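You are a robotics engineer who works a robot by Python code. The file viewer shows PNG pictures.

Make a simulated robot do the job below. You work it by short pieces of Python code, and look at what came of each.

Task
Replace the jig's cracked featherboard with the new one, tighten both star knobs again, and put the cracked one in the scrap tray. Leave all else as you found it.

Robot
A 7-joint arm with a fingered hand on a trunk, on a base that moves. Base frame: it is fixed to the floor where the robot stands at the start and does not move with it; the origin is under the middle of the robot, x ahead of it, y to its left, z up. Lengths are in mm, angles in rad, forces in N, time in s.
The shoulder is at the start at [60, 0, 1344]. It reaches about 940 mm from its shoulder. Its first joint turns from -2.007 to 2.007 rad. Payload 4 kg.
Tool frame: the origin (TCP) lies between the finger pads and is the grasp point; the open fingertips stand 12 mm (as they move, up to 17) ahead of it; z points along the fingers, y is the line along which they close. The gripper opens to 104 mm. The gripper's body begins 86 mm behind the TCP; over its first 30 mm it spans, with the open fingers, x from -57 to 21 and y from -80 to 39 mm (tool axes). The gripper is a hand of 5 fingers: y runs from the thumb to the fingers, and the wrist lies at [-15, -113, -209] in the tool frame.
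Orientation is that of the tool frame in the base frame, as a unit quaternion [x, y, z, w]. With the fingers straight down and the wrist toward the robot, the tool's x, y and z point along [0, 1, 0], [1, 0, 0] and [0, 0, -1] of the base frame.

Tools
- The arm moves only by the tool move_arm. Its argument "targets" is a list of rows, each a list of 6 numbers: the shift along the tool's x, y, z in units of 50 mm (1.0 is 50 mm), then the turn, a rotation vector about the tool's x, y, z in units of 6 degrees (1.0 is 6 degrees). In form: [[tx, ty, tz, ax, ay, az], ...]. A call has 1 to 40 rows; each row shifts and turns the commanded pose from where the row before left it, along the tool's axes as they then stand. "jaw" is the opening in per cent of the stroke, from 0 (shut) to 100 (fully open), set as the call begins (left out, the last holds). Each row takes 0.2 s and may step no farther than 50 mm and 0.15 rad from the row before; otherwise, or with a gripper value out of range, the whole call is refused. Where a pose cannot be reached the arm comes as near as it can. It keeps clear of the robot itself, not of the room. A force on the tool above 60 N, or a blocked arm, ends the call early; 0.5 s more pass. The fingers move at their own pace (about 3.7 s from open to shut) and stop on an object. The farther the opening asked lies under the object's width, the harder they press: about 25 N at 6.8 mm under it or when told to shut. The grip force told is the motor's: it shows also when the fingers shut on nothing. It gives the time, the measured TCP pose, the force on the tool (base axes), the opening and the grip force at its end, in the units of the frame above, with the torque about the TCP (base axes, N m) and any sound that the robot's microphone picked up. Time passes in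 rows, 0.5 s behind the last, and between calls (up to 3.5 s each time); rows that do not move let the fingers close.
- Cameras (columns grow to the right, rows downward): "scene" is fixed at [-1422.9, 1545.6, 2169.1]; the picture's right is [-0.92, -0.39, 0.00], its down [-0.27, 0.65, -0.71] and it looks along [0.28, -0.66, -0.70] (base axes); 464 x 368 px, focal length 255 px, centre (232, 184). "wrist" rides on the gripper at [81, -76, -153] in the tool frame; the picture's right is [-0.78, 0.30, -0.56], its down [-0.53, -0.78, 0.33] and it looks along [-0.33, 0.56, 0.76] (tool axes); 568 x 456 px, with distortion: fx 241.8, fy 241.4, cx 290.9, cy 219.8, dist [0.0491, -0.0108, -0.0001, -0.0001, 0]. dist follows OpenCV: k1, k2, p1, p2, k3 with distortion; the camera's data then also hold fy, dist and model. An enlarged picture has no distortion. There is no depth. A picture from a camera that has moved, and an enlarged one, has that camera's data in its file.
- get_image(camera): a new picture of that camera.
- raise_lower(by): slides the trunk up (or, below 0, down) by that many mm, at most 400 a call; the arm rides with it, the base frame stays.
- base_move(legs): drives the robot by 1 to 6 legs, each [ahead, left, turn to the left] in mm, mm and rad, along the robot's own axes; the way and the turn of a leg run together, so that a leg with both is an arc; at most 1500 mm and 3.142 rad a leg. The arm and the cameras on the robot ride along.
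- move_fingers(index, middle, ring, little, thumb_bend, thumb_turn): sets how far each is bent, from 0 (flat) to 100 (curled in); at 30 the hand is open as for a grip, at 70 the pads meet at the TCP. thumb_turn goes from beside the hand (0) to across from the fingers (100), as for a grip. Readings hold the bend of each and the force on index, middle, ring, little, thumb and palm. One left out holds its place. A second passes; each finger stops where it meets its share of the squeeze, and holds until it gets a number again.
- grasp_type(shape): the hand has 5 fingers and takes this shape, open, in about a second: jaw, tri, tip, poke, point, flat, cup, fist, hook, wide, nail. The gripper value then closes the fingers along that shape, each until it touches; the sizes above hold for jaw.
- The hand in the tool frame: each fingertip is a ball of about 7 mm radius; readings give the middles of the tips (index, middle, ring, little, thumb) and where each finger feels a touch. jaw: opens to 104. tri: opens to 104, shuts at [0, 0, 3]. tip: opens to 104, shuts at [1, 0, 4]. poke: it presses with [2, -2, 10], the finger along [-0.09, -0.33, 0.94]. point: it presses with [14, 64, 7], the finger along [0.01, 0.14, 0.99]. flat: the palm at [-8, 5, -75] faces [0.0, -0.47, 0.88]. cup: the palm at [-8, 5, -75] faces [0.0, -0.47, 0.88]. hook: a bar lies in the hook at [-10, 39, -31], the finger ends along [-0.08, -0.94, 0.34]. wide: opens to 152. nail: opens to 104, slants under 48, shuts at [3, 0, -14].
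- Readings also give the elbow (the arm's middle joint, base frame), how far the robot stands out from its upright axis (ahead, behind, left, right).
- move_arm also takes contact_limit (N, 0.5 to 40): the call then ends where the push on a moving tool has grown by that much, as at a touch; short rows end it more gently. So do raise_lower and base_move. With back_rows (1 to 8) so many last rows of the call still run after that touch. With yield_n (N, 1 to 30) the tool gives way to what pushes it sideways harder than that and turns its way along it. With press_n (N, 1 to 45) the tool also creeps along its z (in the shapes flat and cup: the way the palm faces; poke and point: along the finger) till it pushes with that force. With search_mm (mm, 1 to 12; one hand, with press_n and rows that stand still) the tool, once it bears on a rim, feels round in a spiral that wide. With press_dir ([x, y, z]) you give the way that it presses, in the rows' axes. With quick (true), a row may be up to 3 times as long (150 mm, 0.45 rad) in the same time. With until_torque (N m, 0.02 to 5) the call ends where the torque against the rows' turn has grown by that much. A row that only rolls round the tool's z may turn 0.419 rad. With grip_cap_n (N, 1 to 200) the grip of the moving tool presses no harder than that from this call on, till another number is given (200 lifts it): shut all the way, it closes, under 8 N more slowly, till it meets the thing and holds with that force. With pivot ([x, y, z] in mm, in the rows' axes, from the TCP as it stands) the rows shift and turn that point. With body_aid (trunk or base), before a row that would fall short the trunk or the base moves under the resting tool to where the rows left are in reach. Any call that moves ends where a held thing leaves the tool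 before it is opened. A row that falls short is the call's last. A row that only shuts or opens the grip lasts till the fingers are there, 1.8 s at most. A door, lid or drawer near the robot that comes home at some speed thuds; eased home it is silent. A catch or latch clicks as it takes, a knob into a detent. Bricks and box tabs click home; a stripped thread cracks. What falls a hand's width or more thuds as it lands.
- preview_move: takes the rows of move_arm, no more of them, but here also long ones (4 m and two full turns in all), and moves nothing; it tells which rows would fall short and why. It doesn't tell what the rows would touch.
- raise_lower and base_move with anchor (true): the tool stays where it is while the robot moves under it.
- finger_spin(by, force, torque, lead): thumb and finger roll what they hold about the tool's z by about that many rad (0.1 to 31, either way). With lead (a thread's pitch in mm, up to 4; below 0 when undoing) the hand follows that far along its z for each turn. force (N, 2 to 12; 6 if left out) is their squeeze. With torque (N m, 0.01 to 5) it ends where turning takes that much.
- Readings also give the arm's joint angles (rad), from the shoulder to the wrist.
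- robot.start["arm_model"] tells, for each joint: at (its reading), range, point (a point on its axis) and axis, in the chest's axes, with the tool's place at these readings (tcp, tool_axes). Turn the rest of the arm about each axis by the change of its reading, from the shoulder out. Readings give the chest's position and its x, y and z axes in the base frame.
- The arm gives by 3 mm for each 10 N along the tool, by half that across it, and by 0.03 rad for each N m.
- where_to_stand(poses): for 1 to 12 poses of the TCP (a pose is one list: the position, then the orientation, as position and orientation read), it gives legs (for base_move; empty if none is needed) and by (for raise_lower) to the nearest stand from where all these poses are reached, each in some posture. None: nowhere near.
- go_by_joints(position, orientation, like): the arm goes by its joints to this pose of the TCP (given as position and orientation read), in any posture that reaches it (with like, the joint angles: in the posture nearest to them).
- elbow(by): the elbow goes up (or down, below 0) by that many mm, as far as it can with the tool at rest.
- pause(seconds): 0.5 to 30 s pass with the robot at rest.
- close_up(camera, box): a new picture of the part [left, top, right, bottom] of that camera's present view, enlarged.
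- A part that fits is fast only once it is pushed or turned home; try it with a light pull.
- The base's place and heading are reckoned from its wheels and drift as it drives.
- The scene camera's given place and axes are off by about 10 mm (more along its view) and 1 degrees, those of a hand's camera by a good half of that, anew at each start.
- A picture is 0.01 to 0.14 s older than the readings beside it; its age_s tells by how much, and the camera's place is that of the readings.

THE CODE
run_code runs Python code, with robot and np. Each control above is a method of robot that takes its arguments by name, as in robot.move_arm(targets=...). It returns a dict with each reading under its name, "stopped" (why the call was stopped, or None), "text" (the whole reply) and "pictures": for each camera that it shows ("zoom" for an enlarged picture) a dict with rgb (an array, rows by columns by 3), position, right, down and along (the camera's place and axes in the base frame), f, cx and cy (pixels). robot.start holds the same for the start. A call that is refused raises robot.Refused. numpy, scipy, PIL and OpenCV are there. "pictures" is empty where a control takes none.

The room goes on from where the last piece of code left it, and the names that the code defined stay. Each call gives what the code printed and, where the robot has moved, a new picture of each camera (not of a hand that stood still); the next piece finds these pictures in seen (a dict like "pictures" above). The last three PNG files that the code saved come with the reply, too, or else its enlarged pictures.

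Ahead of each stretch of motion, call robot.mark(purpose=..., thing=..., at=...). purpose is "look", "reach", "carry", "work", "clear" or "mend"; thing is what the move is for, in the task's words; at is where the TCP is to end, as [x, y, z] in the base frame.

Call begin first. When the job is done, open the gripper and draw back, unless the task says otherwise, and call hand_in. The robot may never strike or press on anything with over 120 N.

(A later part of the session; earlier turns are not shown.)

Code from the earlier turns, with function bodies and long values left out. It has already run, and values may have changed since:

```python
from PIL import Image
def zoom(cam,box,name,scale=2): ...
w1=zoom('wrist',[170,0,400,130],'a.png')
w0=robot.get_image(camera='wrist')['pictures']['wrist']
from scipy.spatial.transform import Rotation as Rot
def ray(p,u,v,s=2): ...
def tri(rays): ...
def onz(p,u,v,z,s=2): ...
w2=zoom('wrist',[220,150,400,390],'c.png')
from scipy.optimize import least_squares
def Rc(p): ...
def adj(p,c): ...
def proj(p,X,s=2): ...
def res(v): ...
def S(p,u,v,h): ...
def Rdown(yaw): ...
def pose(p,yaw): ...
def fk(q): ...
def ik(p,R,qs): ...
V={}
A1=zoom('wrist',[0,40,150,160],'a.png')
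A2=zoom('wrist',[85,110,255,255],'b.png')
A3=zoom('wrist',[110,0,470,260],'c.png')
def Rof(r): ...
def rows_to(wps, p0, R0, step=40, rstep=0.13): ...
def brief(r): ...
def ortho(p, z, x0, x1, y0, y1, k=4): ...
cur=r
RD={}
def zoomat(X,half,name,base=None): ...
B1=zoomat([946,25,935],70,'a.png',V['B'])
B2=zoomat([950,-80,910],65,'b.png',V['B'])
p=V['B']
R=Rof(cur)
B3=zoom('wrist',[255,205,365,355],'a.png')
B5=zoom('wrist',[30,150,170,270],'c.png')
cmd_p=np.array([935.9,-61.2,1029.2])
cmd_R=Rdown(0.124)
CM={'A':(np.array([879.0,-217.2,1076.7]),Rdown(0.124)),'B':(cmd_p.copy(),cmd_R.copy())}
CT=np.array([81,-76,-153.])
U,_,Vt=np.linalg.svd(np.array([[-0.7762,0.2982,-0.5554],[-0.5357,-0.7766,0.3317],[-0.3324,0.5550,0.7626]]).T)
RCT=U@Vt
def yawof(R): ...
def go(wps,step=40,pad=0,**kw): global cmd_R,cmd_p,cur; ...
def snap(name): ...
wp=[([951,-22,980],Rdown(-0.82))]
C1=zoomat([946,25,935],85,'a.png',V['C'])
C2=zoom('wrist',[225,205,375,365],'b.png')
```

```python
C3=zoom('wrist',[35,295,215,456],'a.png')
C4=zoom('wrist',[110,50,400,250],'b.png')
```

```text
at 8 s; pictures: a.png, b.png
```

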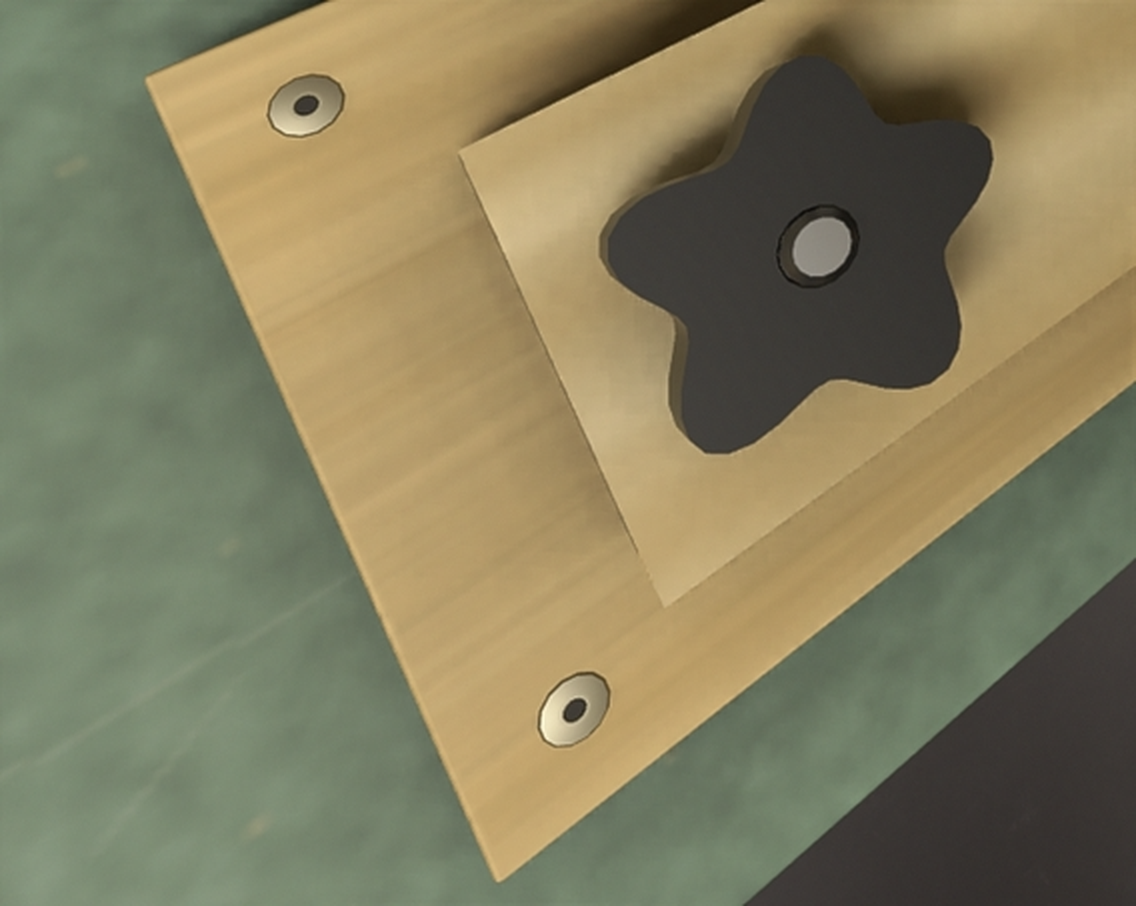

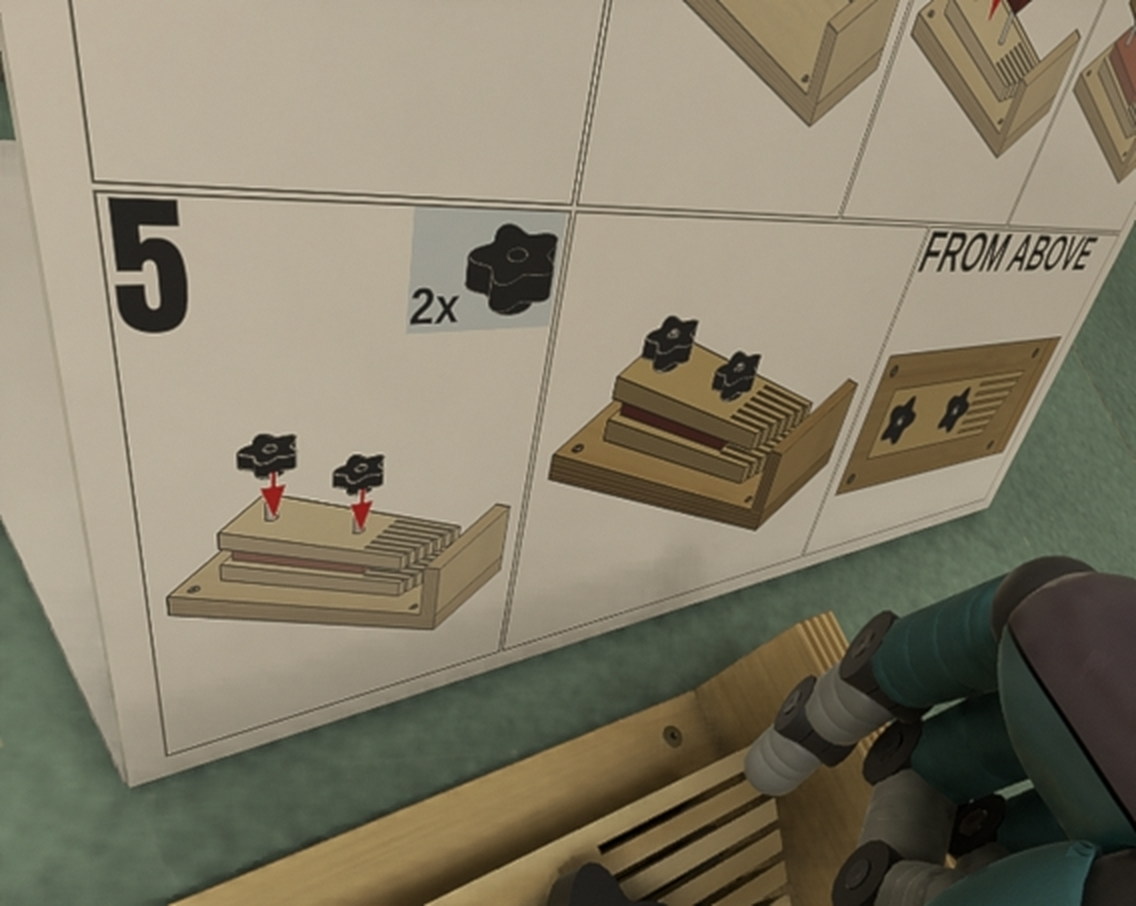

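```python
RD['A']={'position':[878.9,-216.2,1076.8],'orientation':[0.662,0.7495,0,-0.0015]}
V['S']=w0;RD['S']={'position':robot.start['position'],'orientation':robot.start['orientation']};CM['S']=(np.array([350,-300,1076.7]),Rdown(0))
OBS={
's1':[('A',A1,902,693),('A',A2,278,154),('B',B1,834,574),('B',B2,352,174),('C',C1,836,331),('C',C2,382,414)],
's2':[('A',A1,305,305),('B',B1,343,289),('B',B5,872,373),('C',C1,335,642),('C',C3,822,246)],
'FR':[('S',w1,431,248),('A',A2,565,726),('B',B2,581,731),('B',B3,224,718),('C',C1,1078,352),('C',C2,637,435)],
'BR':[('S',w1,475,174),('A',A2,760,456),('C',C1,920,36),('C',C2,470,101)],
'FL':[('B',B5,330,658),('C',C3,574,710)],
'BL':[('B',B5,773,202),('B',B1,260,144),('C',C3,306,105)],
'cBL':[('A',A1,965,495),('B',B1,728,206),('C',C1,231,63),('C',C4,167,755)],
'c1':[('A',A2,705,252),('B',B3,284,120),('C',C4,502,650)],
'c2':[('A',A3,399,281),('C',C4,574,208)],
'c3':[('A',A3,647,499),('C',C4,926,226),('S',w1,795,52)],
'c4':[('A',A3,499,674),('C',C4,805,555),('S',w1,651,290)],
'tFR':[('S',w1,431,99),('A',A2,508,517),('B',B2,586,561),('C',C2,649,405)],
'tBR':[('S',w1,503,93),('A',A2,764,403),('B',B2,818,327)],
'tBL':[('A',A1,313,207),('B',B5,802,181),('C',C3,459,152)],
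'tFL':[('B',B5,496,502),('B',B1,26,401),('C',C3,665,607)],
'jFL':[('B',B5,145,686),('C',C3,499,882)],
'jBL':[('B',B5,742,105),('C',C3,146,79)],
'chip1':[('B',B5,644,137),('C',C3,69,167)],
'chip2':[('A',A1,876,384),('B',B5,1041,60),('B',B1,636,91)],
}
TIPS=[(B3,[0.2,39.1,4.1],554,157),(B3,[-0.1,-40.8,3.2],380,705),(w2,[5.7,58.7,2.9],567,228),(w2,[-10.8,59.3,3.5],617,266),(w2,[-28.2,59.5,0.2],676,294),(w2,[0.1,-58.3,1.7],422,768)]
def prior(n):
    p=V[n];R1=Rc(p)@RCT.T;t1=p['position']-R1@CT;R2=Rof(RD[n]);t2=np.array(RD[n]['position'])
    R=Rot.from_matrix([R1,R2]).mean().as_matrix()
    ts=[t1,t2]
    if n in CM and np.linalg.norm(CM[n][0]-(t1+t2)/2)<2.5: ts.append(CM[n][0])
    return np.mean(ts,0),R
def camat(p,t,R,c):
    q=dict(p);Rw=R@RCT@Rot.from_rotvec(c[:3]).as_matrix()
    q['right'],q['down'],q['along']=Rw[:,0],Rw[:,1],Rw[:,2];q['position']=t+R@(CT+c[3:6]);return q
def bundle(usetips=1.0,show=True):
    global cal,PT,VP
    vs=sorted({o[0] for L in OBS.values() for o in L});ns=list(OBS);pr={v:prior(v) for v in vs}
    X0=np.array([tri([ray(*o[1:]) for o in OBS[n]])[0] for n in ns])
    def unpack(x):
        c=x[:6];D=x[6:6+6*len(vs)].reshape(-1,6);X=x[6+6*len(vs):].reshape(-1,3)
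        return c,D,X,{v:(pr[v][0]+d[3:],Rot.from_rotvec(d[:3]).as_matrix()@pr[v][1]) for v,d in zip(vs,D)}
    def f(x):
        c,D,X,vp=unpack(x);r=[]
        for n,xx in zip(ns,X):
            for v,p,a,b in OBS[n]: r+=list((proj(camat(p,*vp[v],c),xx)-[a+.5,b+.5])/1.0)
        for v,d in zip(vs,D): r+=list(d/([.002,.002,.006,5,5,1] if v=='S' else [.0012]*3+[.6]*3))
        for p,t,a,b in TIPS: r+=list((proj(camat(p,np.zeros(3),np.eye(3),c),np.array(t))-[a,b])/(2*p['f'])*200/1.5*usetips)
        P=dict(zip(ns,X))
        for grp in (['FR','BR','FL','BL'],['s1','s2']):
            z=np.array([P[g][2] for g in grp]);r+=list((z-z.mean())/0.1)
        r+=list(c[:3]/0.008)+list(c[3:]/5)
        return np.array(r)
    s=least_squares(f,np.r_[np.zeros(6+6*len(vs)),X0.ravel()],x_scale='jac')
    cal,D,X,VP=unpack(s.x);PT=dict(zip(ns,X));sd=np.sqrt(np.diag(np.linalg.inv(s.jac.T@s.jac)))
    print('cost',round(s.cost,1),'n',len(s.fun),'max',np.abs(s.fun).max().round(1),'cal',np.degrees(cal[:3]),cal[3:],'sd',np.degrees(sd[:3]),sd[3:6])
    if show:
        for v,d in zip(vs,D):print(v,d[:3]*1000,d[3:])
        for n in ns:print(n,PT[n])
bundle(0,False);print(PT['s1'],PT['s2'])
bundle(1)
print(np.linalg.norm(PT['s1']-PT['s2']),np.linalg.norm(PT['tFL']-PT['tBL']),np.linalg.norm(PT['FL']-PT['FR']),np.linalg.norm(PT['jFL']-PT['jBL']))
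for p,t,a,b in TIPS: print(proj(camat(p,np.zeros(3),np.eye(3),cal),np.array(t)),a,b)
```

```text
cost 8094.8 n 174 max 81.4 cal [-0.41  0.41  0.49] [ 8.59 -1.74 -1.31] sd [0.15 0.12 0.18] [1.26 1.32 4.99]
[951.02 -12.85 944.3 ] [942.3   67.33 944.29]
cost 8097.2 n 174 max 81.4 cal [-0.42  0.41  0.48] [ 8.61 -0.22 -1.15] sd [0.14 0.11 0.17] [0.96 0.82 1.4 ]
A [-1.62  9.28  4.95] [1.1  0.24 0.57]
B [ 1.19 -8.02 -3.38] [-1.18 -0.76  0.38]
C [-1.13 -1.27 -1.94] [ 0.09  0.42 -0.82]
S [-0.03  0.87 -0.99] [-0.95  6.47 -0.37]
s1 [952.05 -13.09 944.96]
s2 [943.34  66.79 944.96]
FR [ 919.29 -112.37  879.85]
BR [1004.78 -103.13  879.84]
FL [897.03  98.64 879.85]
BL [982.49 107.87 879.95]
cBL [1037.05   42.5   872.06]
c1 [1047.67  -57.64  873.35]
c2 [1112.83  -49.52  986.42]
c3 [1129.08 -199.7   985.94]
c4 [1063.21 -207.45  875.45]
tFR [931.   -81.44 924.04]
tBR [ 989.03 -100.42  924.83]
tBL [968.39  94.68 922.63]
tFL [912.96  88.4  922.95]
jFL [883.95 109.92 878.57]
jBL [992.09 121.37 881.1 ]
chip1 [986.06 132.01 863.76]
chip2 [1086.16  105.67  802.99]
80.34917519028889 55.78277276736935 212.17847659612278 108.7744758467797
[551.36 153.29] 554 157
[384.1  712.16] 380 705
[564.73 227.06] 567 228
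[614.08 262.22] 617 266
[673.78 293.82] 676 294
[425.34 759.57] 422 768
at 8 s; pictures: none, as the robot has not moved
```

```python
del OBS['chip2']
bundle(0,False);print(PT['s1'],PT['s2'])
bundle(1)
def resid():
    for n in OBS:
        print(n,[(v,np.round(proj(camat(p,*VP[v],cal),PT[n])-[a+.5,b+.5],1).tolist()) for v,p,a,b in OBS[n]])
resid()
print(np.linalg.norm(PT['s1']-PT['s2']),np.linalg.norm(PT['tFL']-PT['tBL']),np.linalg.norm(PT['FL']-PT['FR']),np.linalg.norm(PT['jFL']-PT['jBL']))
for p,t,a,b in TIPS: print(proj(camat(p,np.zeros(3),np.eye(3),cal),np.array(t)),a,b)
```

```text
cost 33.9 n 168 max 2.2 cal [-0.11  0.07  0.04] [ 6.03 -1.73 -0.  ] sd [0.15 0.12 0.18] [1.26 1.32 5.  ]
[950.34 -13.7  944.12] [940.71  65.95 944.22]
cost 36.1 n 168 max 2.2 cal [-0.15  0.12  0.1 ] [ 6.76 -0.33 -0.22] sd [0.14 0.11 0.17] [0.96 0.81 1.4 ]
A [-0.53  0.24  1.45] [0.32 0.06 0.05]
B [-0.22  0.48 -1.1 ] [-0.25 -0.59  0.36]
C [-0.29 -0.97 -0.28] [-0.09  0.48 -0.37]
S [ 0.14  0.3  -4.8 ] [ 0.94  3.64 -0.12]
s1 [951.49 -13.46 944.97]
s2 [942.    65.98 945.08]
FR [ 919.8  -112.9   879.22]
BR [1005.22 -102.89  879.18]
FL [895.15  97.48 879.19]
BL [980.37 107.58 879.23]
cBL [1035.81   42.89  871.97]
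c1 [1047.51  -56.93  872.63]
c2 [1112.58  -48.57  985.88]
c3 [1130.85 -199.1   984.6 ]
c4 [1064.87 -206.9   874.17]
tFR [931.25 -81.83 923.63]
tBR [ 989.66 -100.24  923.68]
tBL [966.67  94.07 922.87]
tFL [911.42  87.23 923.04]
jFL [881.96 108.61 878.08]
jBL [990.17 121.41 879.08]
chip1 [984.01 132.15 861.37]
s1 [('A', [0.3, 1.0]), ('A', [-0.4, -1.4]), ('B', [0.3, -0.5]), ('B', [1.8, -0.9]), ('C', [0.2, 1.7]), ('C', [-0.1, 0.8])]
s2 [('A', [1.5, -0.4]), ('B', [0.0, 0.6]), ('B', [-1.0, 0.5]), ('C', [-0.3, 0.4]), ('C', [-0.4, -0.1])]
FR [('S', [0.6, 0.6]), ('A', [-0.6, -0.3]), ('B', [-0.2, 0.2]), ('B', [-0.2, 0.4]), ('C', [-0.2, -0.7]), ('C', [0.1, -0.5])]
BR [('S', [0.6, -1.1]), ('A', [0.1, 0.1]), ('C', [-0.2, -0.1]), ('C', [0.2, 0.4])]
FL [('B', [0.3, -0.2]), ('C', [0.1, 0.3])]
BL [('B', [0.4, 0.5]), ('B', [0.2, 0.5]), ('C', [-0.8, 0.1])]
cBL [('A', [0.1, 0.3]), ('B', [-0.3, -0.6]), ('C', [0.4, -0.3]), ('C', [-0.3, 0.5])]
c1 [('A', [0.3, -0.0]), ('B', [-0.6, -0.1]), ('C', [0.4, -0.2])]
c2 [('A', [-0.3, 0.3]), ('C', [0.1, -0.2])]
c3 [('A', [0.6, -1.6]), ('C', [0.5, 0.3]), ('S', [-0.8, 1.0])]
c4 [('A', [-0.8, 0.9]), ('C', [-0.4, -0.3]), ('S', [0.9, -0.4])]
tFR [('S', [-2.2, -0.3]), ('A', [0.8, -0.1]), ('B', [-0.1, 0.2]), ('C', [0.3, -0.1])]
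tBR [('S', [1.1, 0.2]), ('A', [0.1, -0.3]), ('B', [-0.4, 0.1])]
tBL [('A', [-2.0, 0.8]), ('B', [2.2, -0.1]), ('C', [-0.5, -0.1])]
tFL [('B', [-0.6, 0.9]), ('B', [-1.7, -1.6]), ('C', [0.9, -1.7])]
jFL [('B', [0.1, 0.0]), ('C', [-0.0, 0.1])]
jBL [('B', [-0.6, -0.1]), ('C', [0.2, -0.4])]
chip1 [('B', [0.5, 0.1]), ('C', [-0.2, 0.3])]
80.00710685566627 55.67598782993061 211.81105287097367 108.97606502879076
[553.05 151.61] 554 157
[379.2  712.17] 380 705
[566.46 225.78] 567 228
[616.01 261.64] 617 266
[675.99 293.92] 676 294
[420.92 760.24] 422 768
at 8 s; pictures: none, as the robot has not moved
```

```python
def cam(p,v):
    t,R=VP[v] if v in VP else prior(v)
    return camat(p,t,R,cal)
a=cam(A1,'A')
for top,bot in [((480,423),(487,487)),((238,428),(250,487)),((1036,794),(1032,834)),((852,814),(855,856))]:
    T=onz(a,*top,943.3);o,d=ray(a,*bot);print(tri([(o,d),(T,np.array([0,0,1.]))]))
S1=np.array([951.3,-13.5]);S2=np.array([941.8,66.0]);JY=0.118
go([([*S1,960],None,20),([*S1,941],None,10)],contact_limit=8)
if not cur['stopped']:
    go([],pad=1,jaw=0,grip_cap_n=15)
    print(cur['text'])
snap('D');D1=zoom('wrist',[225,205,375,365],'a.png')
```

```text
(array([944.69,  45.28, 930.14]), [0.29, 0.29])
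(array([922.4 ,  56.65, 931.96]), [0.37, 0.37])
(array([953.22, -34.52, 932.17]), [0.17, 0.17])
(array([932.09, -22.63, 932.06]), [0.26, 0.26])
{'stopped': None, 'clock': 10.2, 'position': [948.2, -11.7, 941.8], 'orientation': [0.93, 0.367, -0.001, 0.002], 'ft_force': [-0.1, 0.2, -0.9], 'wrist_torque': [0.01, -0.02, 0.0], 'width': 68.2, 'grip_force': 0.1, 'finger forces': [0.0, 0.0, 0.0, 0.0, 0.0, 0.0], 'fingertips': [[0.2, 39.1, 4.1], [-9.0, -3.4, -46.6], [-24.5, -7.6, -54.8], [-37.0, -6.9, -62.0], [-0.1, -40.8, 3.2]], 'joint angles': [1.196, 1.911, 1.108, 2.056, 0.445, -1.614, -1.145]}
  >> joints allow a turn about the tool's z of: [0.0, -4.712]
meas-cmd [-3.1  1.8  0.8] rot mrad [-4.46  0.39  0.93]
{'stopped': None, 'clock': 12.9, 'position': [948.2, -11.9, 941.5], 'orientation': [0.93, 0.367, 0.0, 0.002], 'ft_force': [-0.2, -1.1, -0.9], 'wrist_torque': [-0.01, 0.0, 0.0], 'width': 28.7, 'grip_force': 10.0, 'finger forces': [14.9, 0.0, 0.1, 0.0, 13.0, 0.1], 'fingertips': [[-0.1, 20.5, 3.1], [-9.4, -2.9, -55.3], [-24.0, -7.3, -62.3], [-36.5, -7.2, -66.1], [0.3, -24.1, 3.5]], 'joint angles': [1.197, 1.911, 1.107, 2.056, 0.443, -1.613, -1.145]}
  >> mean force: [0.77, -0.32, 0.05]
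  >> touch: [[-0.1, 17.7, 4.0], -, -, -, [2.0, -18.7, 2.5]]
  >> joints allow a turn about the tool's z of: [0.0, -4.712]
meas-cmd [-3.1  1.6  0.5] rot mrad [-3.72 -1.47  0.93]
clock: 12.9
position: [948.2, -11.9, 941.5]
orientation: [0.93, 0.367, 0.0, 0.002]
ft_force: [-0.2, -1.1, -0.9]
mean force: [0.77, -0.32, 0.05]
wrist_torque: [-0.01, 0.0, 0.0]
width: 28.7
grip_force: 10.0
shape: tip
bend: [59.0, 98.0, 100.0, 100.0, 57.0, 100.0]
finger forces: [14.9, 0.0, 0.1, 0.0, 13.0, 0.1]
fingertips: [[-0.1, 20.5, 3.1], [-9.4, -2.9, -55.3], [-24.0, -7.3, -62.3], [-36.5, -7.2, -66.1], [0.3, -24.1, 3.5]]
touch: [[-0.1, 17.7, 4.0], -, -, -, [2.0, -18.7, 2.5]]
joint angles: [1.197, 1.911, 1.107, 2.056, 0.443, -1.613, -1.145]
elbow: [711.8, -246.3, 1227.2]
joints allow a turn about the tool's z of: [0.0, -4.712]
trunk travel left (down, up): [-924.0, 66.0]
robot x, y, heading: [494.5, 36.2, 0.121]
stands out: [486.0, 276.0, 276.0, 382.0]
chest position: [495.2, 35.2, 1344.6]
chest axes: [[0.9923, 0.1241, -0.0013], [-0.1241, 0.9923, 0.0005], [0.0013, -0.0003, 1.0]]
cam tcp [948.21 -10.93 939.91] -cmd [-3.09  2.57 -1.09] rot mrad [-4.64 -1.38 -0.21] yaw -0.8202
at 13 s; pictures: scene, wrist, a.png
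```

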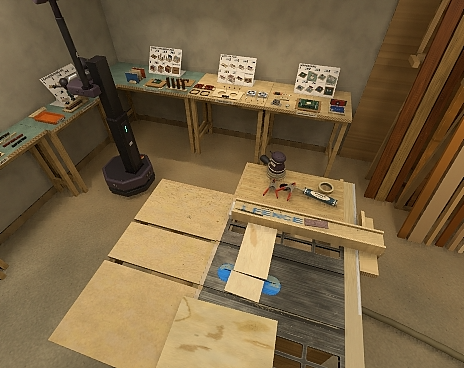

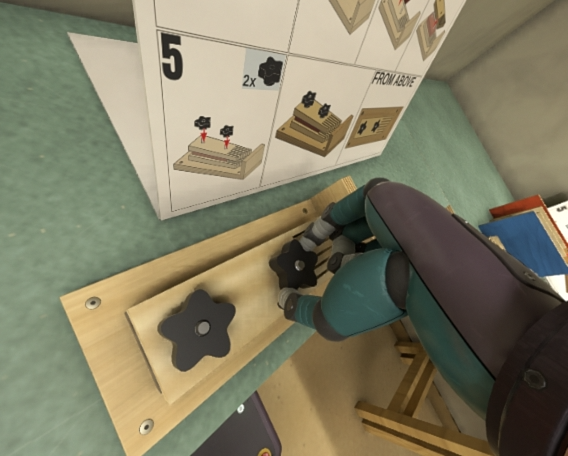

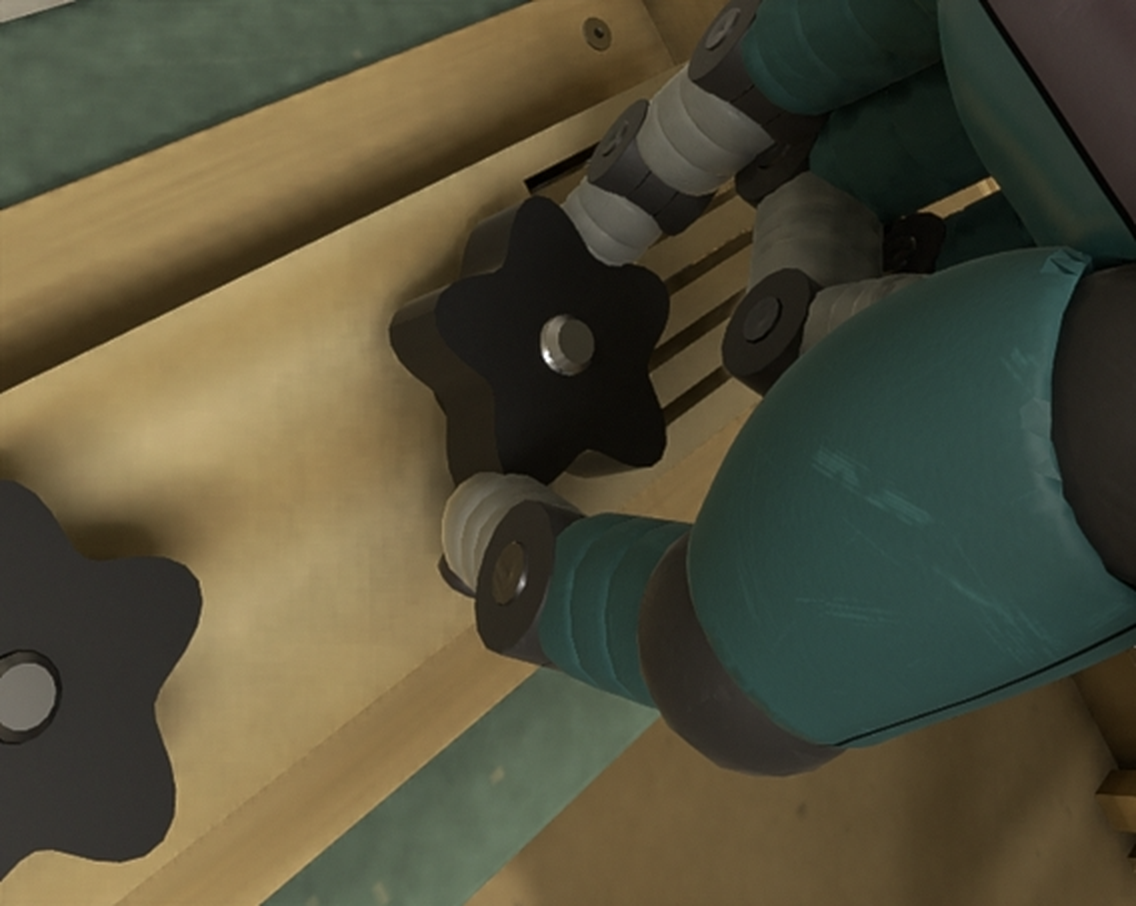

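```python
import re,json
def getcmd(n=12):
    tips=np.array(cur['fingertips']);rs=np.random.RandomState(0);A=[];B=[]
    for i in range(n):
        d=rs.uniform(-1,1,3)*(400 if i>1 else 0.5)
        t=robot.preview_move(targets=[[*map(float,d/50),0,0,0]])['text']
        m=re.search(r'base frame\): (\[\[.*\]\])',t)
        if m: A+=list(tips+d);B+=json.loads(m.group(1))
    A=np.array(A);B=np.array(B);R=Rot.align_vectors(B-B.mean(0),A-A.mean(0))[0].as_matrix();t=B.mean(0)-R@A.mean(0)
    return t,R,np.std(A@R.T+t-B),len(A)
t,R,e,n=getcmd();print(t,Rot.from_matrix(R@cmd_R.T).as_rotvec()*1000,e,n)
print(robot.preview_move(targets=[[0]*6]))
```

```text
[949.65 -12.48 940.82] [-2.18  1.04  1.55] 0.517108117987599 60
{'stopped': None, 'text': 'every row is in reach\nfingertips at the last pose, as now bent (base frame): [[963.0, -27.0, 937.0], [941.0, -16.0, 996.0], [927.0, -24.0, 1003.0], [919.0, -32.0, 1008.0], [933.0, 5.0, 938.0]]', 'every row is in reach': '', 'fingertips at the last pose, as now bent (base frame)': [[963.0, -27.0, 937.0], [941.0, -16.0, 996.0], [927.0, -24.0, 1003.0], [919.0, -32.0, 1008.0], [933.0, 5.0, 938.0]], 'pictures': {}}
at 13 s; pictures: scene, wrist
```

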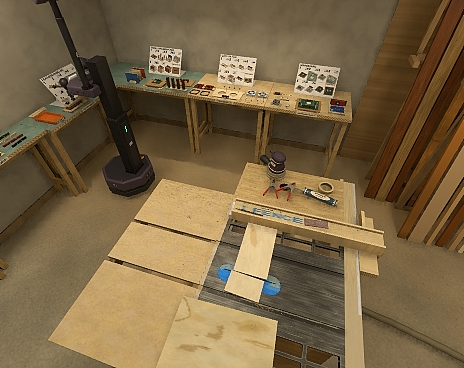

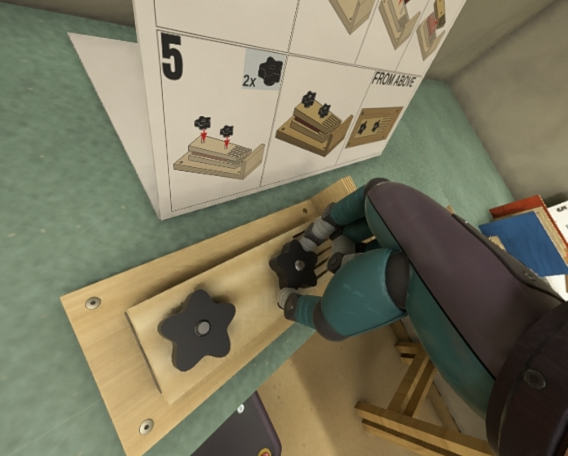

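```python
cmd_p=np.array([949.5,-12.4,940.8]);cmd_R=Rot.from_rotvec([-0.002,0.0005,0.0]).as_matrix()@Rdown(-0.819)
def ydir(y): return np.array([np.cos(y),np.sin(y),0])
def arc(c,z,y0,y1,off=3.0,d=0.1):
    n=max(1,int(np.ceil(abs(y1-y0)/d)))
    return [(np.array([c[0],c[1],z])-off*ydir(y),Rdown(y)) for y in np.linspace(y0,y1,n+1)[1:]]
robot.mark(purpose='work',thing='star knob nearer the fence',at=[948,-14,941])
go(arc([951.4,-14.4],940.8,-0.819,-0.70,d=0.04),pad=2,until_torque=1.0)
snap('D');D1=zoom('wrist',[225,205,375,365],'a.png')
```

```text
{'stopped': None, 'clock': 14.5, 'position': [949.3, -12.6, 941.5], 'orientation': [0.907, 0.422, -0.001, 0.002], 'ft_force': [0.4, -0.9, 0.0], 'wrist_torque': [-0.08, 0.01, -0.03], 'width': 29.6, 'grip_force': 14.2, 'finger forces': [10.9, 0.1, 0.0, 0.1, 8.8, 0.0], 'fingertips': [[-0.1, 20.5, 3.1], [-9.1, -0.6, -59.3], [-25.3, -3.8, -66.2], [-37.3, -5.2, -70.7], [1.7, -23.2, 3.1]], 'joint angles': [1.23, 1.878, 1.075, 2.077, 0.421, -1.518, -1.225]}
  >> mean force: [1.47, -0.51, 0.11]
  >> touch: [[1.0, 16.2, 4.5], -, -, -, [1.5, -18.8, 3.3]]
  >> joints allow a turn about the tool's z of: [0.175, -4.538]
meas-cmd [ 0.19 -0.13  0.7 ] rot mrad [-4.47  0.13  0.16]
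cam tcp [948.91 -12.65 939.97] -cmd [-0.19 -0.18 -0.83] rot mrad [-6.08  1.09 -1.49] yaw -0.7015
at 15 s; pictures: scene, wrist, a.png
```

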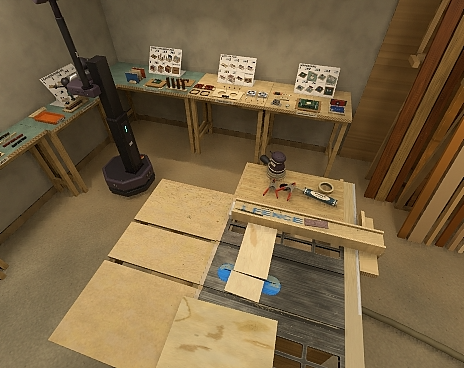

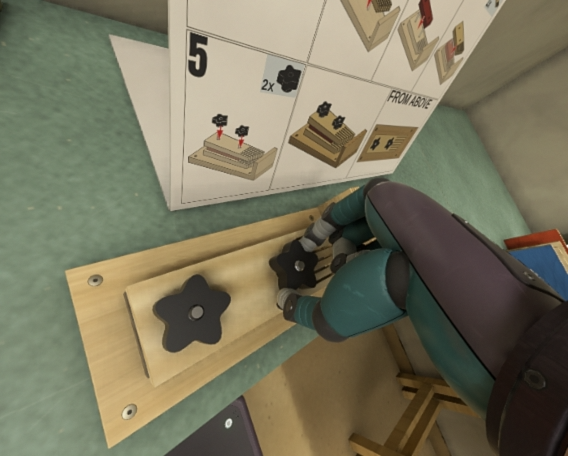

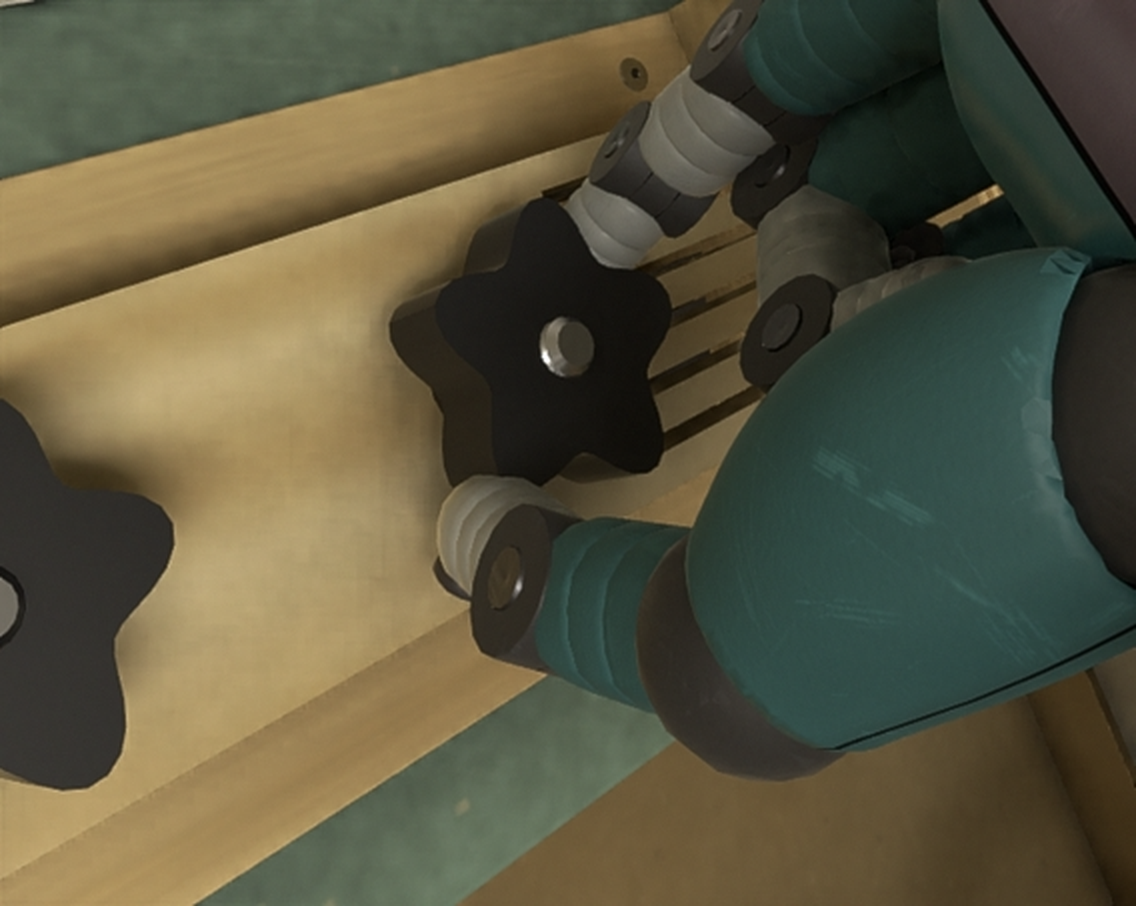

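```python
go(arc([951.3,-14.0],940.8,-0.70,JY,d=0.1),until_torque=1.0)
if not cur['stopped']:
    go([([951.3,-13.8,941],None)],pad=1,jaw=43)
    cur=robot.finger_spin(by=-6.28,lead=-1.25,force=6);brief(cur)
snap('D');D1=zoom('wrist',[225,205,375,365],'a.png')
```

```text
{'stopped': None, 'clock': 16.9, 'position': [949.2, -14.7, 942.5], 'orientation': [0.665, 0.747, -0.001, -0.001], 'ft_force': [4.1, 1.8, 0.0], 'wrist_torque': [0.04, -0.05, -0.04], 'width': 27.5, 'grip_force': 15.2, 'finger forces': [17.6, 0.0, 0.0, 0.0, 11.4, 0.0], 'fingertips': [[-0.2, 21.2, 4.4], [-9.1, -0.6, -59.3], [-25.3, -3.8, -66.2], [-37.3, -5.2, -70.7], [0.0, -23.0, 2.8]], 'joint angles': [1.349, 1.574, 0.895, 2.089, 0.407, -0.703, -1.744]}
  >> touch: [[-0.6, 17.0, 3.9], -, -, -, [1.1, -18.3, 2.6]]
  >> joints allow a turn about the tool's z of: [1.047, -3.665]
meas-cmd [ 0.88 -0.35  1.7 ] rot mrad [-0.17  2.82 -1.98]
{'stopped': None, 'clock': 17.9, 'position': [950.5, -14.8, 941.8], 'orientation': [0.664, 0.748, 0.0, -0.002], 'ft_force': [-0.7, 0.4, -0.2], 'wrist_torque': [-0.01, -0.02, 0.02], 'width': 44.0, 'grip_force': 0.2, 'finger forces': [0.0, 0.0, 0.1, 0.0, 0.0, 0.0], 'fingertips': [[-0.8, 29.6, 4.1], [-9.3, -4.1, -50.9], [-24.5, -5.7, -61.7], [-36.5, -8.0, -66.6], [0.1, -31.4, 2.9]], 'joint angles': [1.342, 1.571, 0.895, 2.08, 0.415, -0.696, -1.744]}
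  >> joints allow a turn about the tool's z of: [1.047, -3.665]
meas-cmd [-0.8 -1.   0.8] rot mrad [2.66 2.99 0.84]
{'stopped': None, 'clock': 41.4, 'position': [952.5, -16.3, 943.4], 'orientation': [0.749, -0.663, -0.001, -0.001], 'ft_force': [0.4, 0.1, 0.8], 'wrist_torque': [-0.02, 0.02, 0.0], 'width': 41.2, 'grip_force': 0.0, 'finger forces': [0.1, 0.0, 0.0, 0.0, 0.0, 0.0], 'fingertips': [[0.3, 27.8, 3.8], [-8.7, -3.9, -48.2], [-24.5, -6.4, -56.9], [-36.5, -7.6, -62.9], [-0.4, -29.9, 2.6]], 'joint angles': [0.546, 1.34, 0.55, 1.37, -0.681, 1.312, -2.896]}
  >> mean force: [0.52, -0.84, 0.17]
  >> fingers rolled: -6.283
  >> strokes: 3
cam tcp [952.22 -14.89 942.3 ] -cmd [ 0.92 -1.09  1.3 ] rot mrad [   -7.77     5.96 -3138.5 ] yaw -3.0205
at 41 s; pictures: scene, wrist, a.png
```

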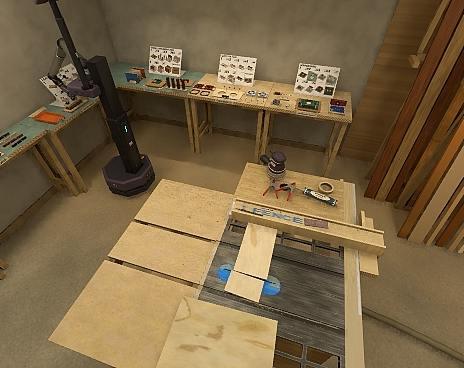

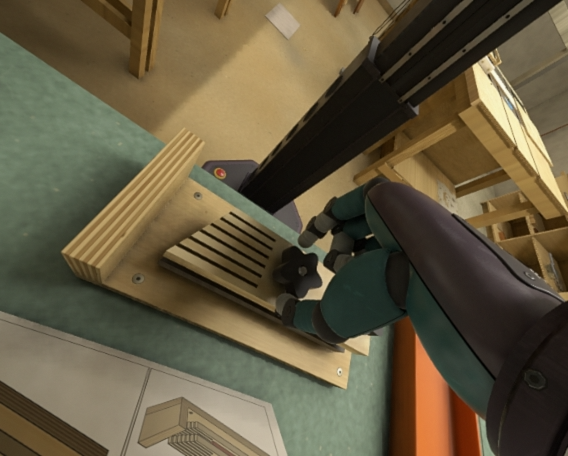

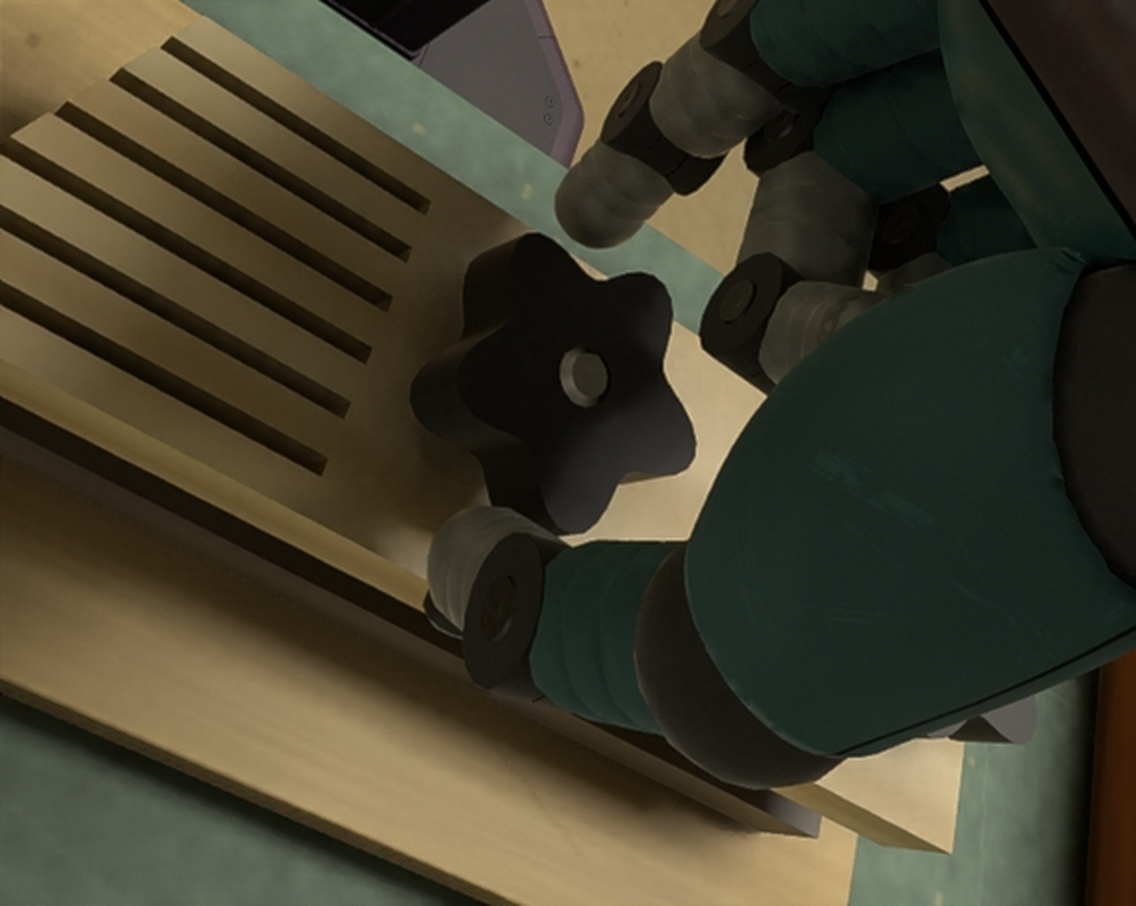

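```python
print(cur['text'])
D2=zoom('wrist',[265,240,335,302],'a.png')
D3=zoom('wrist',[110,170,380,410],'b.png')
zz=zoom('scene',[30,45,110,125],'c.png')
a=np.array(Image.open('a.png')).astype(float);Image.fromarray((255*(a/255)**0.55).astype('u1')).save('a.png')
for n in ['FR','BR','BL','cBL','c1','s1']: print(n,proj(cam(D3,'D'),PT[n]))
```

```text
clock: 41.4
position: [952.5, -16.3, 943.4]
orientation: [0.749, -0.663, -0.001, -0.001]
ft_force: [0.4, 0.1, 0.8]
mean force: [0.52, -0.84, 0.17]
wrist_torque: [-0.02, 0.02, 0.0]
width: 41.2
grip_force: 0.0
shape: tip
bend: [54.0, 93.0, 95.0, 97.0, 55.0, 100.0]
finger forces: [0.1, 0.0, 0.0, 0.0, 0.0, 0.0]
fingertips: [[0.3, 27.8, 3.8], [-8.7, -3.9, -48.2], [-24.5, -6.4, -56.9], [-36.5, -7.6, -62.9], [-0.4, -29.9, 2.6]]
joint angles: [0.546, 1.34, 0.55, 1.37, -0.681, 1.312, -2.896]
elbow: [863.9, -96.9, 1423.4]
trunk travel left (down, up): [-922.0, 68.0]
robot x, y, heading: [494.4, 36.2, 0.121]
stands out: [622.0, 276.0, 276.0, 276.0]
chest position: [497.1, 35.9, 1341.9]
chest axes: [[0.9923, 0.1242, -0.0019], [-0.1242, 0.9923, 0.0001], [0.0019, 0.0001, 1.0]]
fingers rolled: -6.283
strokes: 3
FR [377.58  90.9 ]
BR [151.75 405.5 ]
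BL [918.98 764.05]
cBL [632.47 892.01]
c1 [198.96 739.58]
s1 [779.99 379.71]
at 41 s; pictures: b.png, c.png, a.png
```

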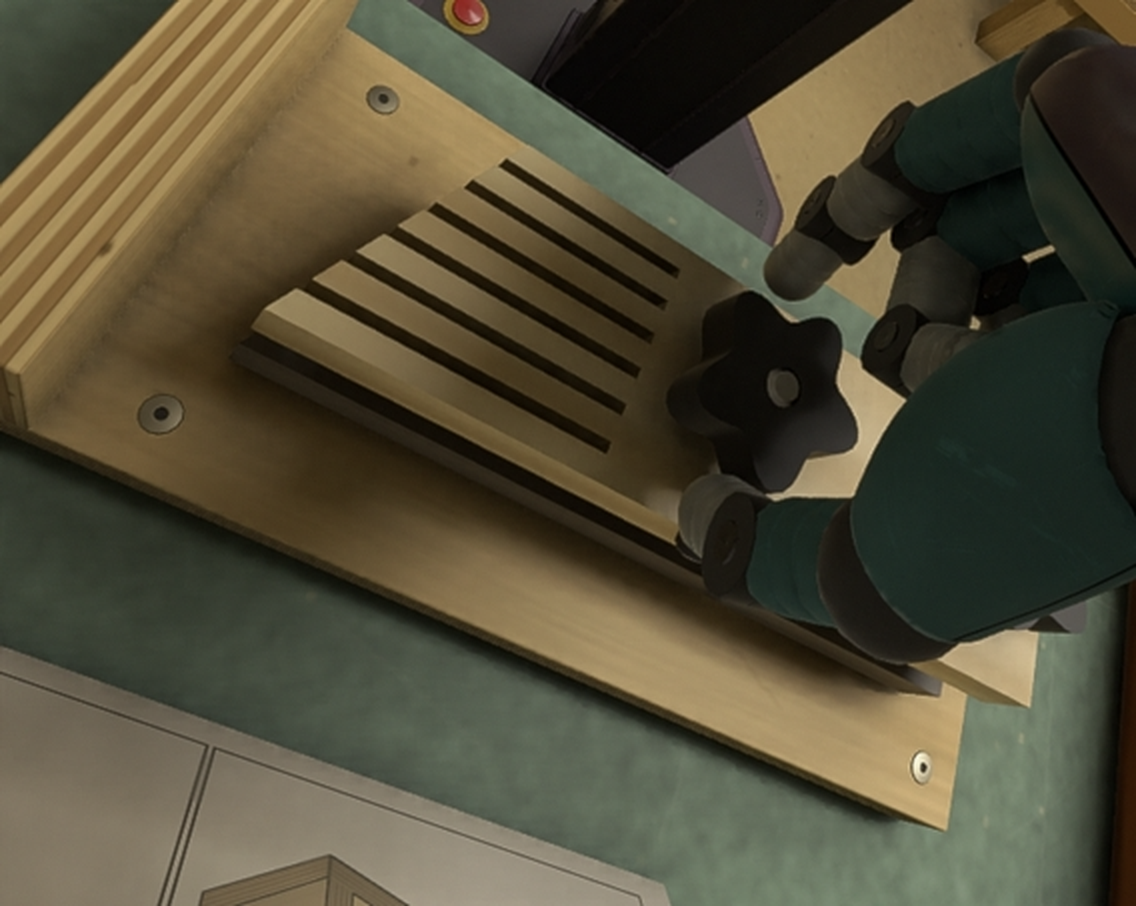

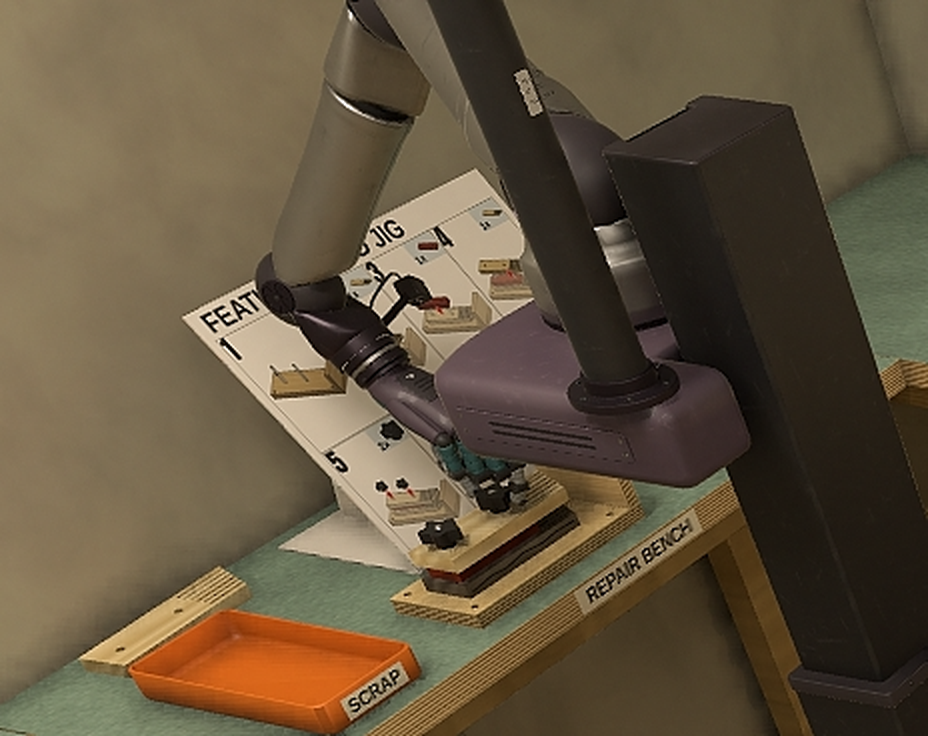

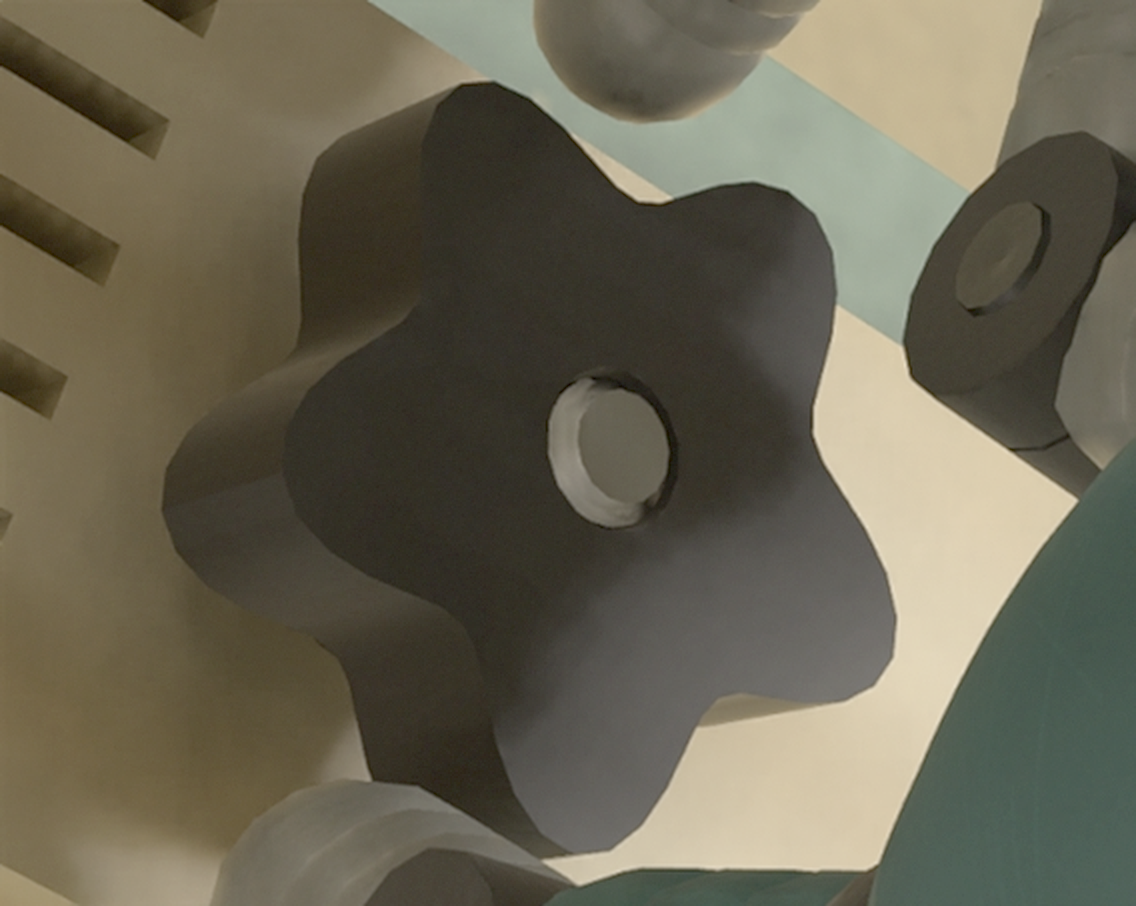

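```python
V['D0']=V['D'];RD['D0']=RD['D']
for n,uv in [('FR',(383,99)),('BR',(161,413)),('BL',(923,767)),('cBL',(640,896)),('c1',(211,747)),('tBR',(261,311))]: OBS[n].append(('D0',D3,*uv))
OBS['s1'].append(('D0',D2,624,448))
bundle(1)
c=cam(D2,'D0');H=onz(c,612,448,944.1)
out=[(490,82),(450,92),(428,130),(420,220),(420,300),(400,325),(330,372),(295,412),(284,455),(296,510),(335,555),(400,587),(455,617),(478,665),(496,760),(535,825),(580,852),(630,835),(665,785),(700,715),(740,694),(830,703),(880,680),(896,625),(875,545),(830,470),(813,420),(835,290),(820,220),(760,183),(660,204),(620,190),(550,118)]
Q=np.array([onz(c,*o,944.1)-H for o in out]);rr=np.hypot(Q[:,0],Q[:,1]);aa=np.arctan2(Q[:,1],Q[:,0])
def f(x):
    q=Q[:,:2]-x[4:6];a=np.arctan2(q[:,1],q[:,0]);return np.hypot(*q.T)-(x[0]+x[1]*np.abs(np.cos(2.5*(a-x[3])))**x[2])
s=min([least_squares(f,[14.3,6.7,1.3,a0,0,0]) for a0 in (0,0.4,0.8)],key=lambda s:s.cost);print(H,s.x,np.degrees(s.x[3])%72,np.abs(s.fun).max());STAR=s.x[:3]
print(getcmd()[0],cur['position'])
```

```text
cost 44.3 n 188 max 2.3 cal [-0.22  0.11  0.21] [ 7.72 -0.31 -1.31] sd [0.13 0.1  0.15] [0.57 0.58 1.09]
A [-0.63  0.2   1.7 ] [0.33 0.02 0.12]
B [-0.48  0.37 -0.41] [ 0.24 -0.45  0.22]
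C [ 0.04 -1.07  0.13] [-0.43  0.76 -0.49]
D0 [-0.21  0.12 -1.38] [-0.14 -0.39  0.22]
S [-0.09  0.39 -4.84] [ 0.1   4.59 -0.21]
s1 [951.7  -12.41 945.81]
s2 [942.36  67.1  945.93]
FR [ 919.92 -111.89  879.66]
BR [1005.36 -102.08  879.64]
FL [895.53  98.78 879.66]
BL [980.91 108.77 879.68]
cBL [1036.24   43.9   872.64]
c1 [1047.75  -55.92  873.36]
c2 [1112.91  -47.94  986.65]
c3 [1131.06 -198.8   985.07]
c4 [1065.01 -206.39  874.42]
tFR [931.41 -80.84 924.18]
tBR [990.55 -99.52 923.34]
tBL [967.09  95.18 923.73]
tFL [911.8   88.43 923.82]
jFL [882.34 109.93 878.75]
jBL [990.72 122.59 879.67]
chip1 [984.58 133.38 861.89]
[951.14 -12.18 944.1 ] [21.09 -6.95  1.98  0.96 -0.01  0.12] 55.22215648312586 0.4730300934307188
[951.33 -16.36 943.09] [952.5, -16.3, 943.4]
at 41 s; pictures: scene, wrist
```

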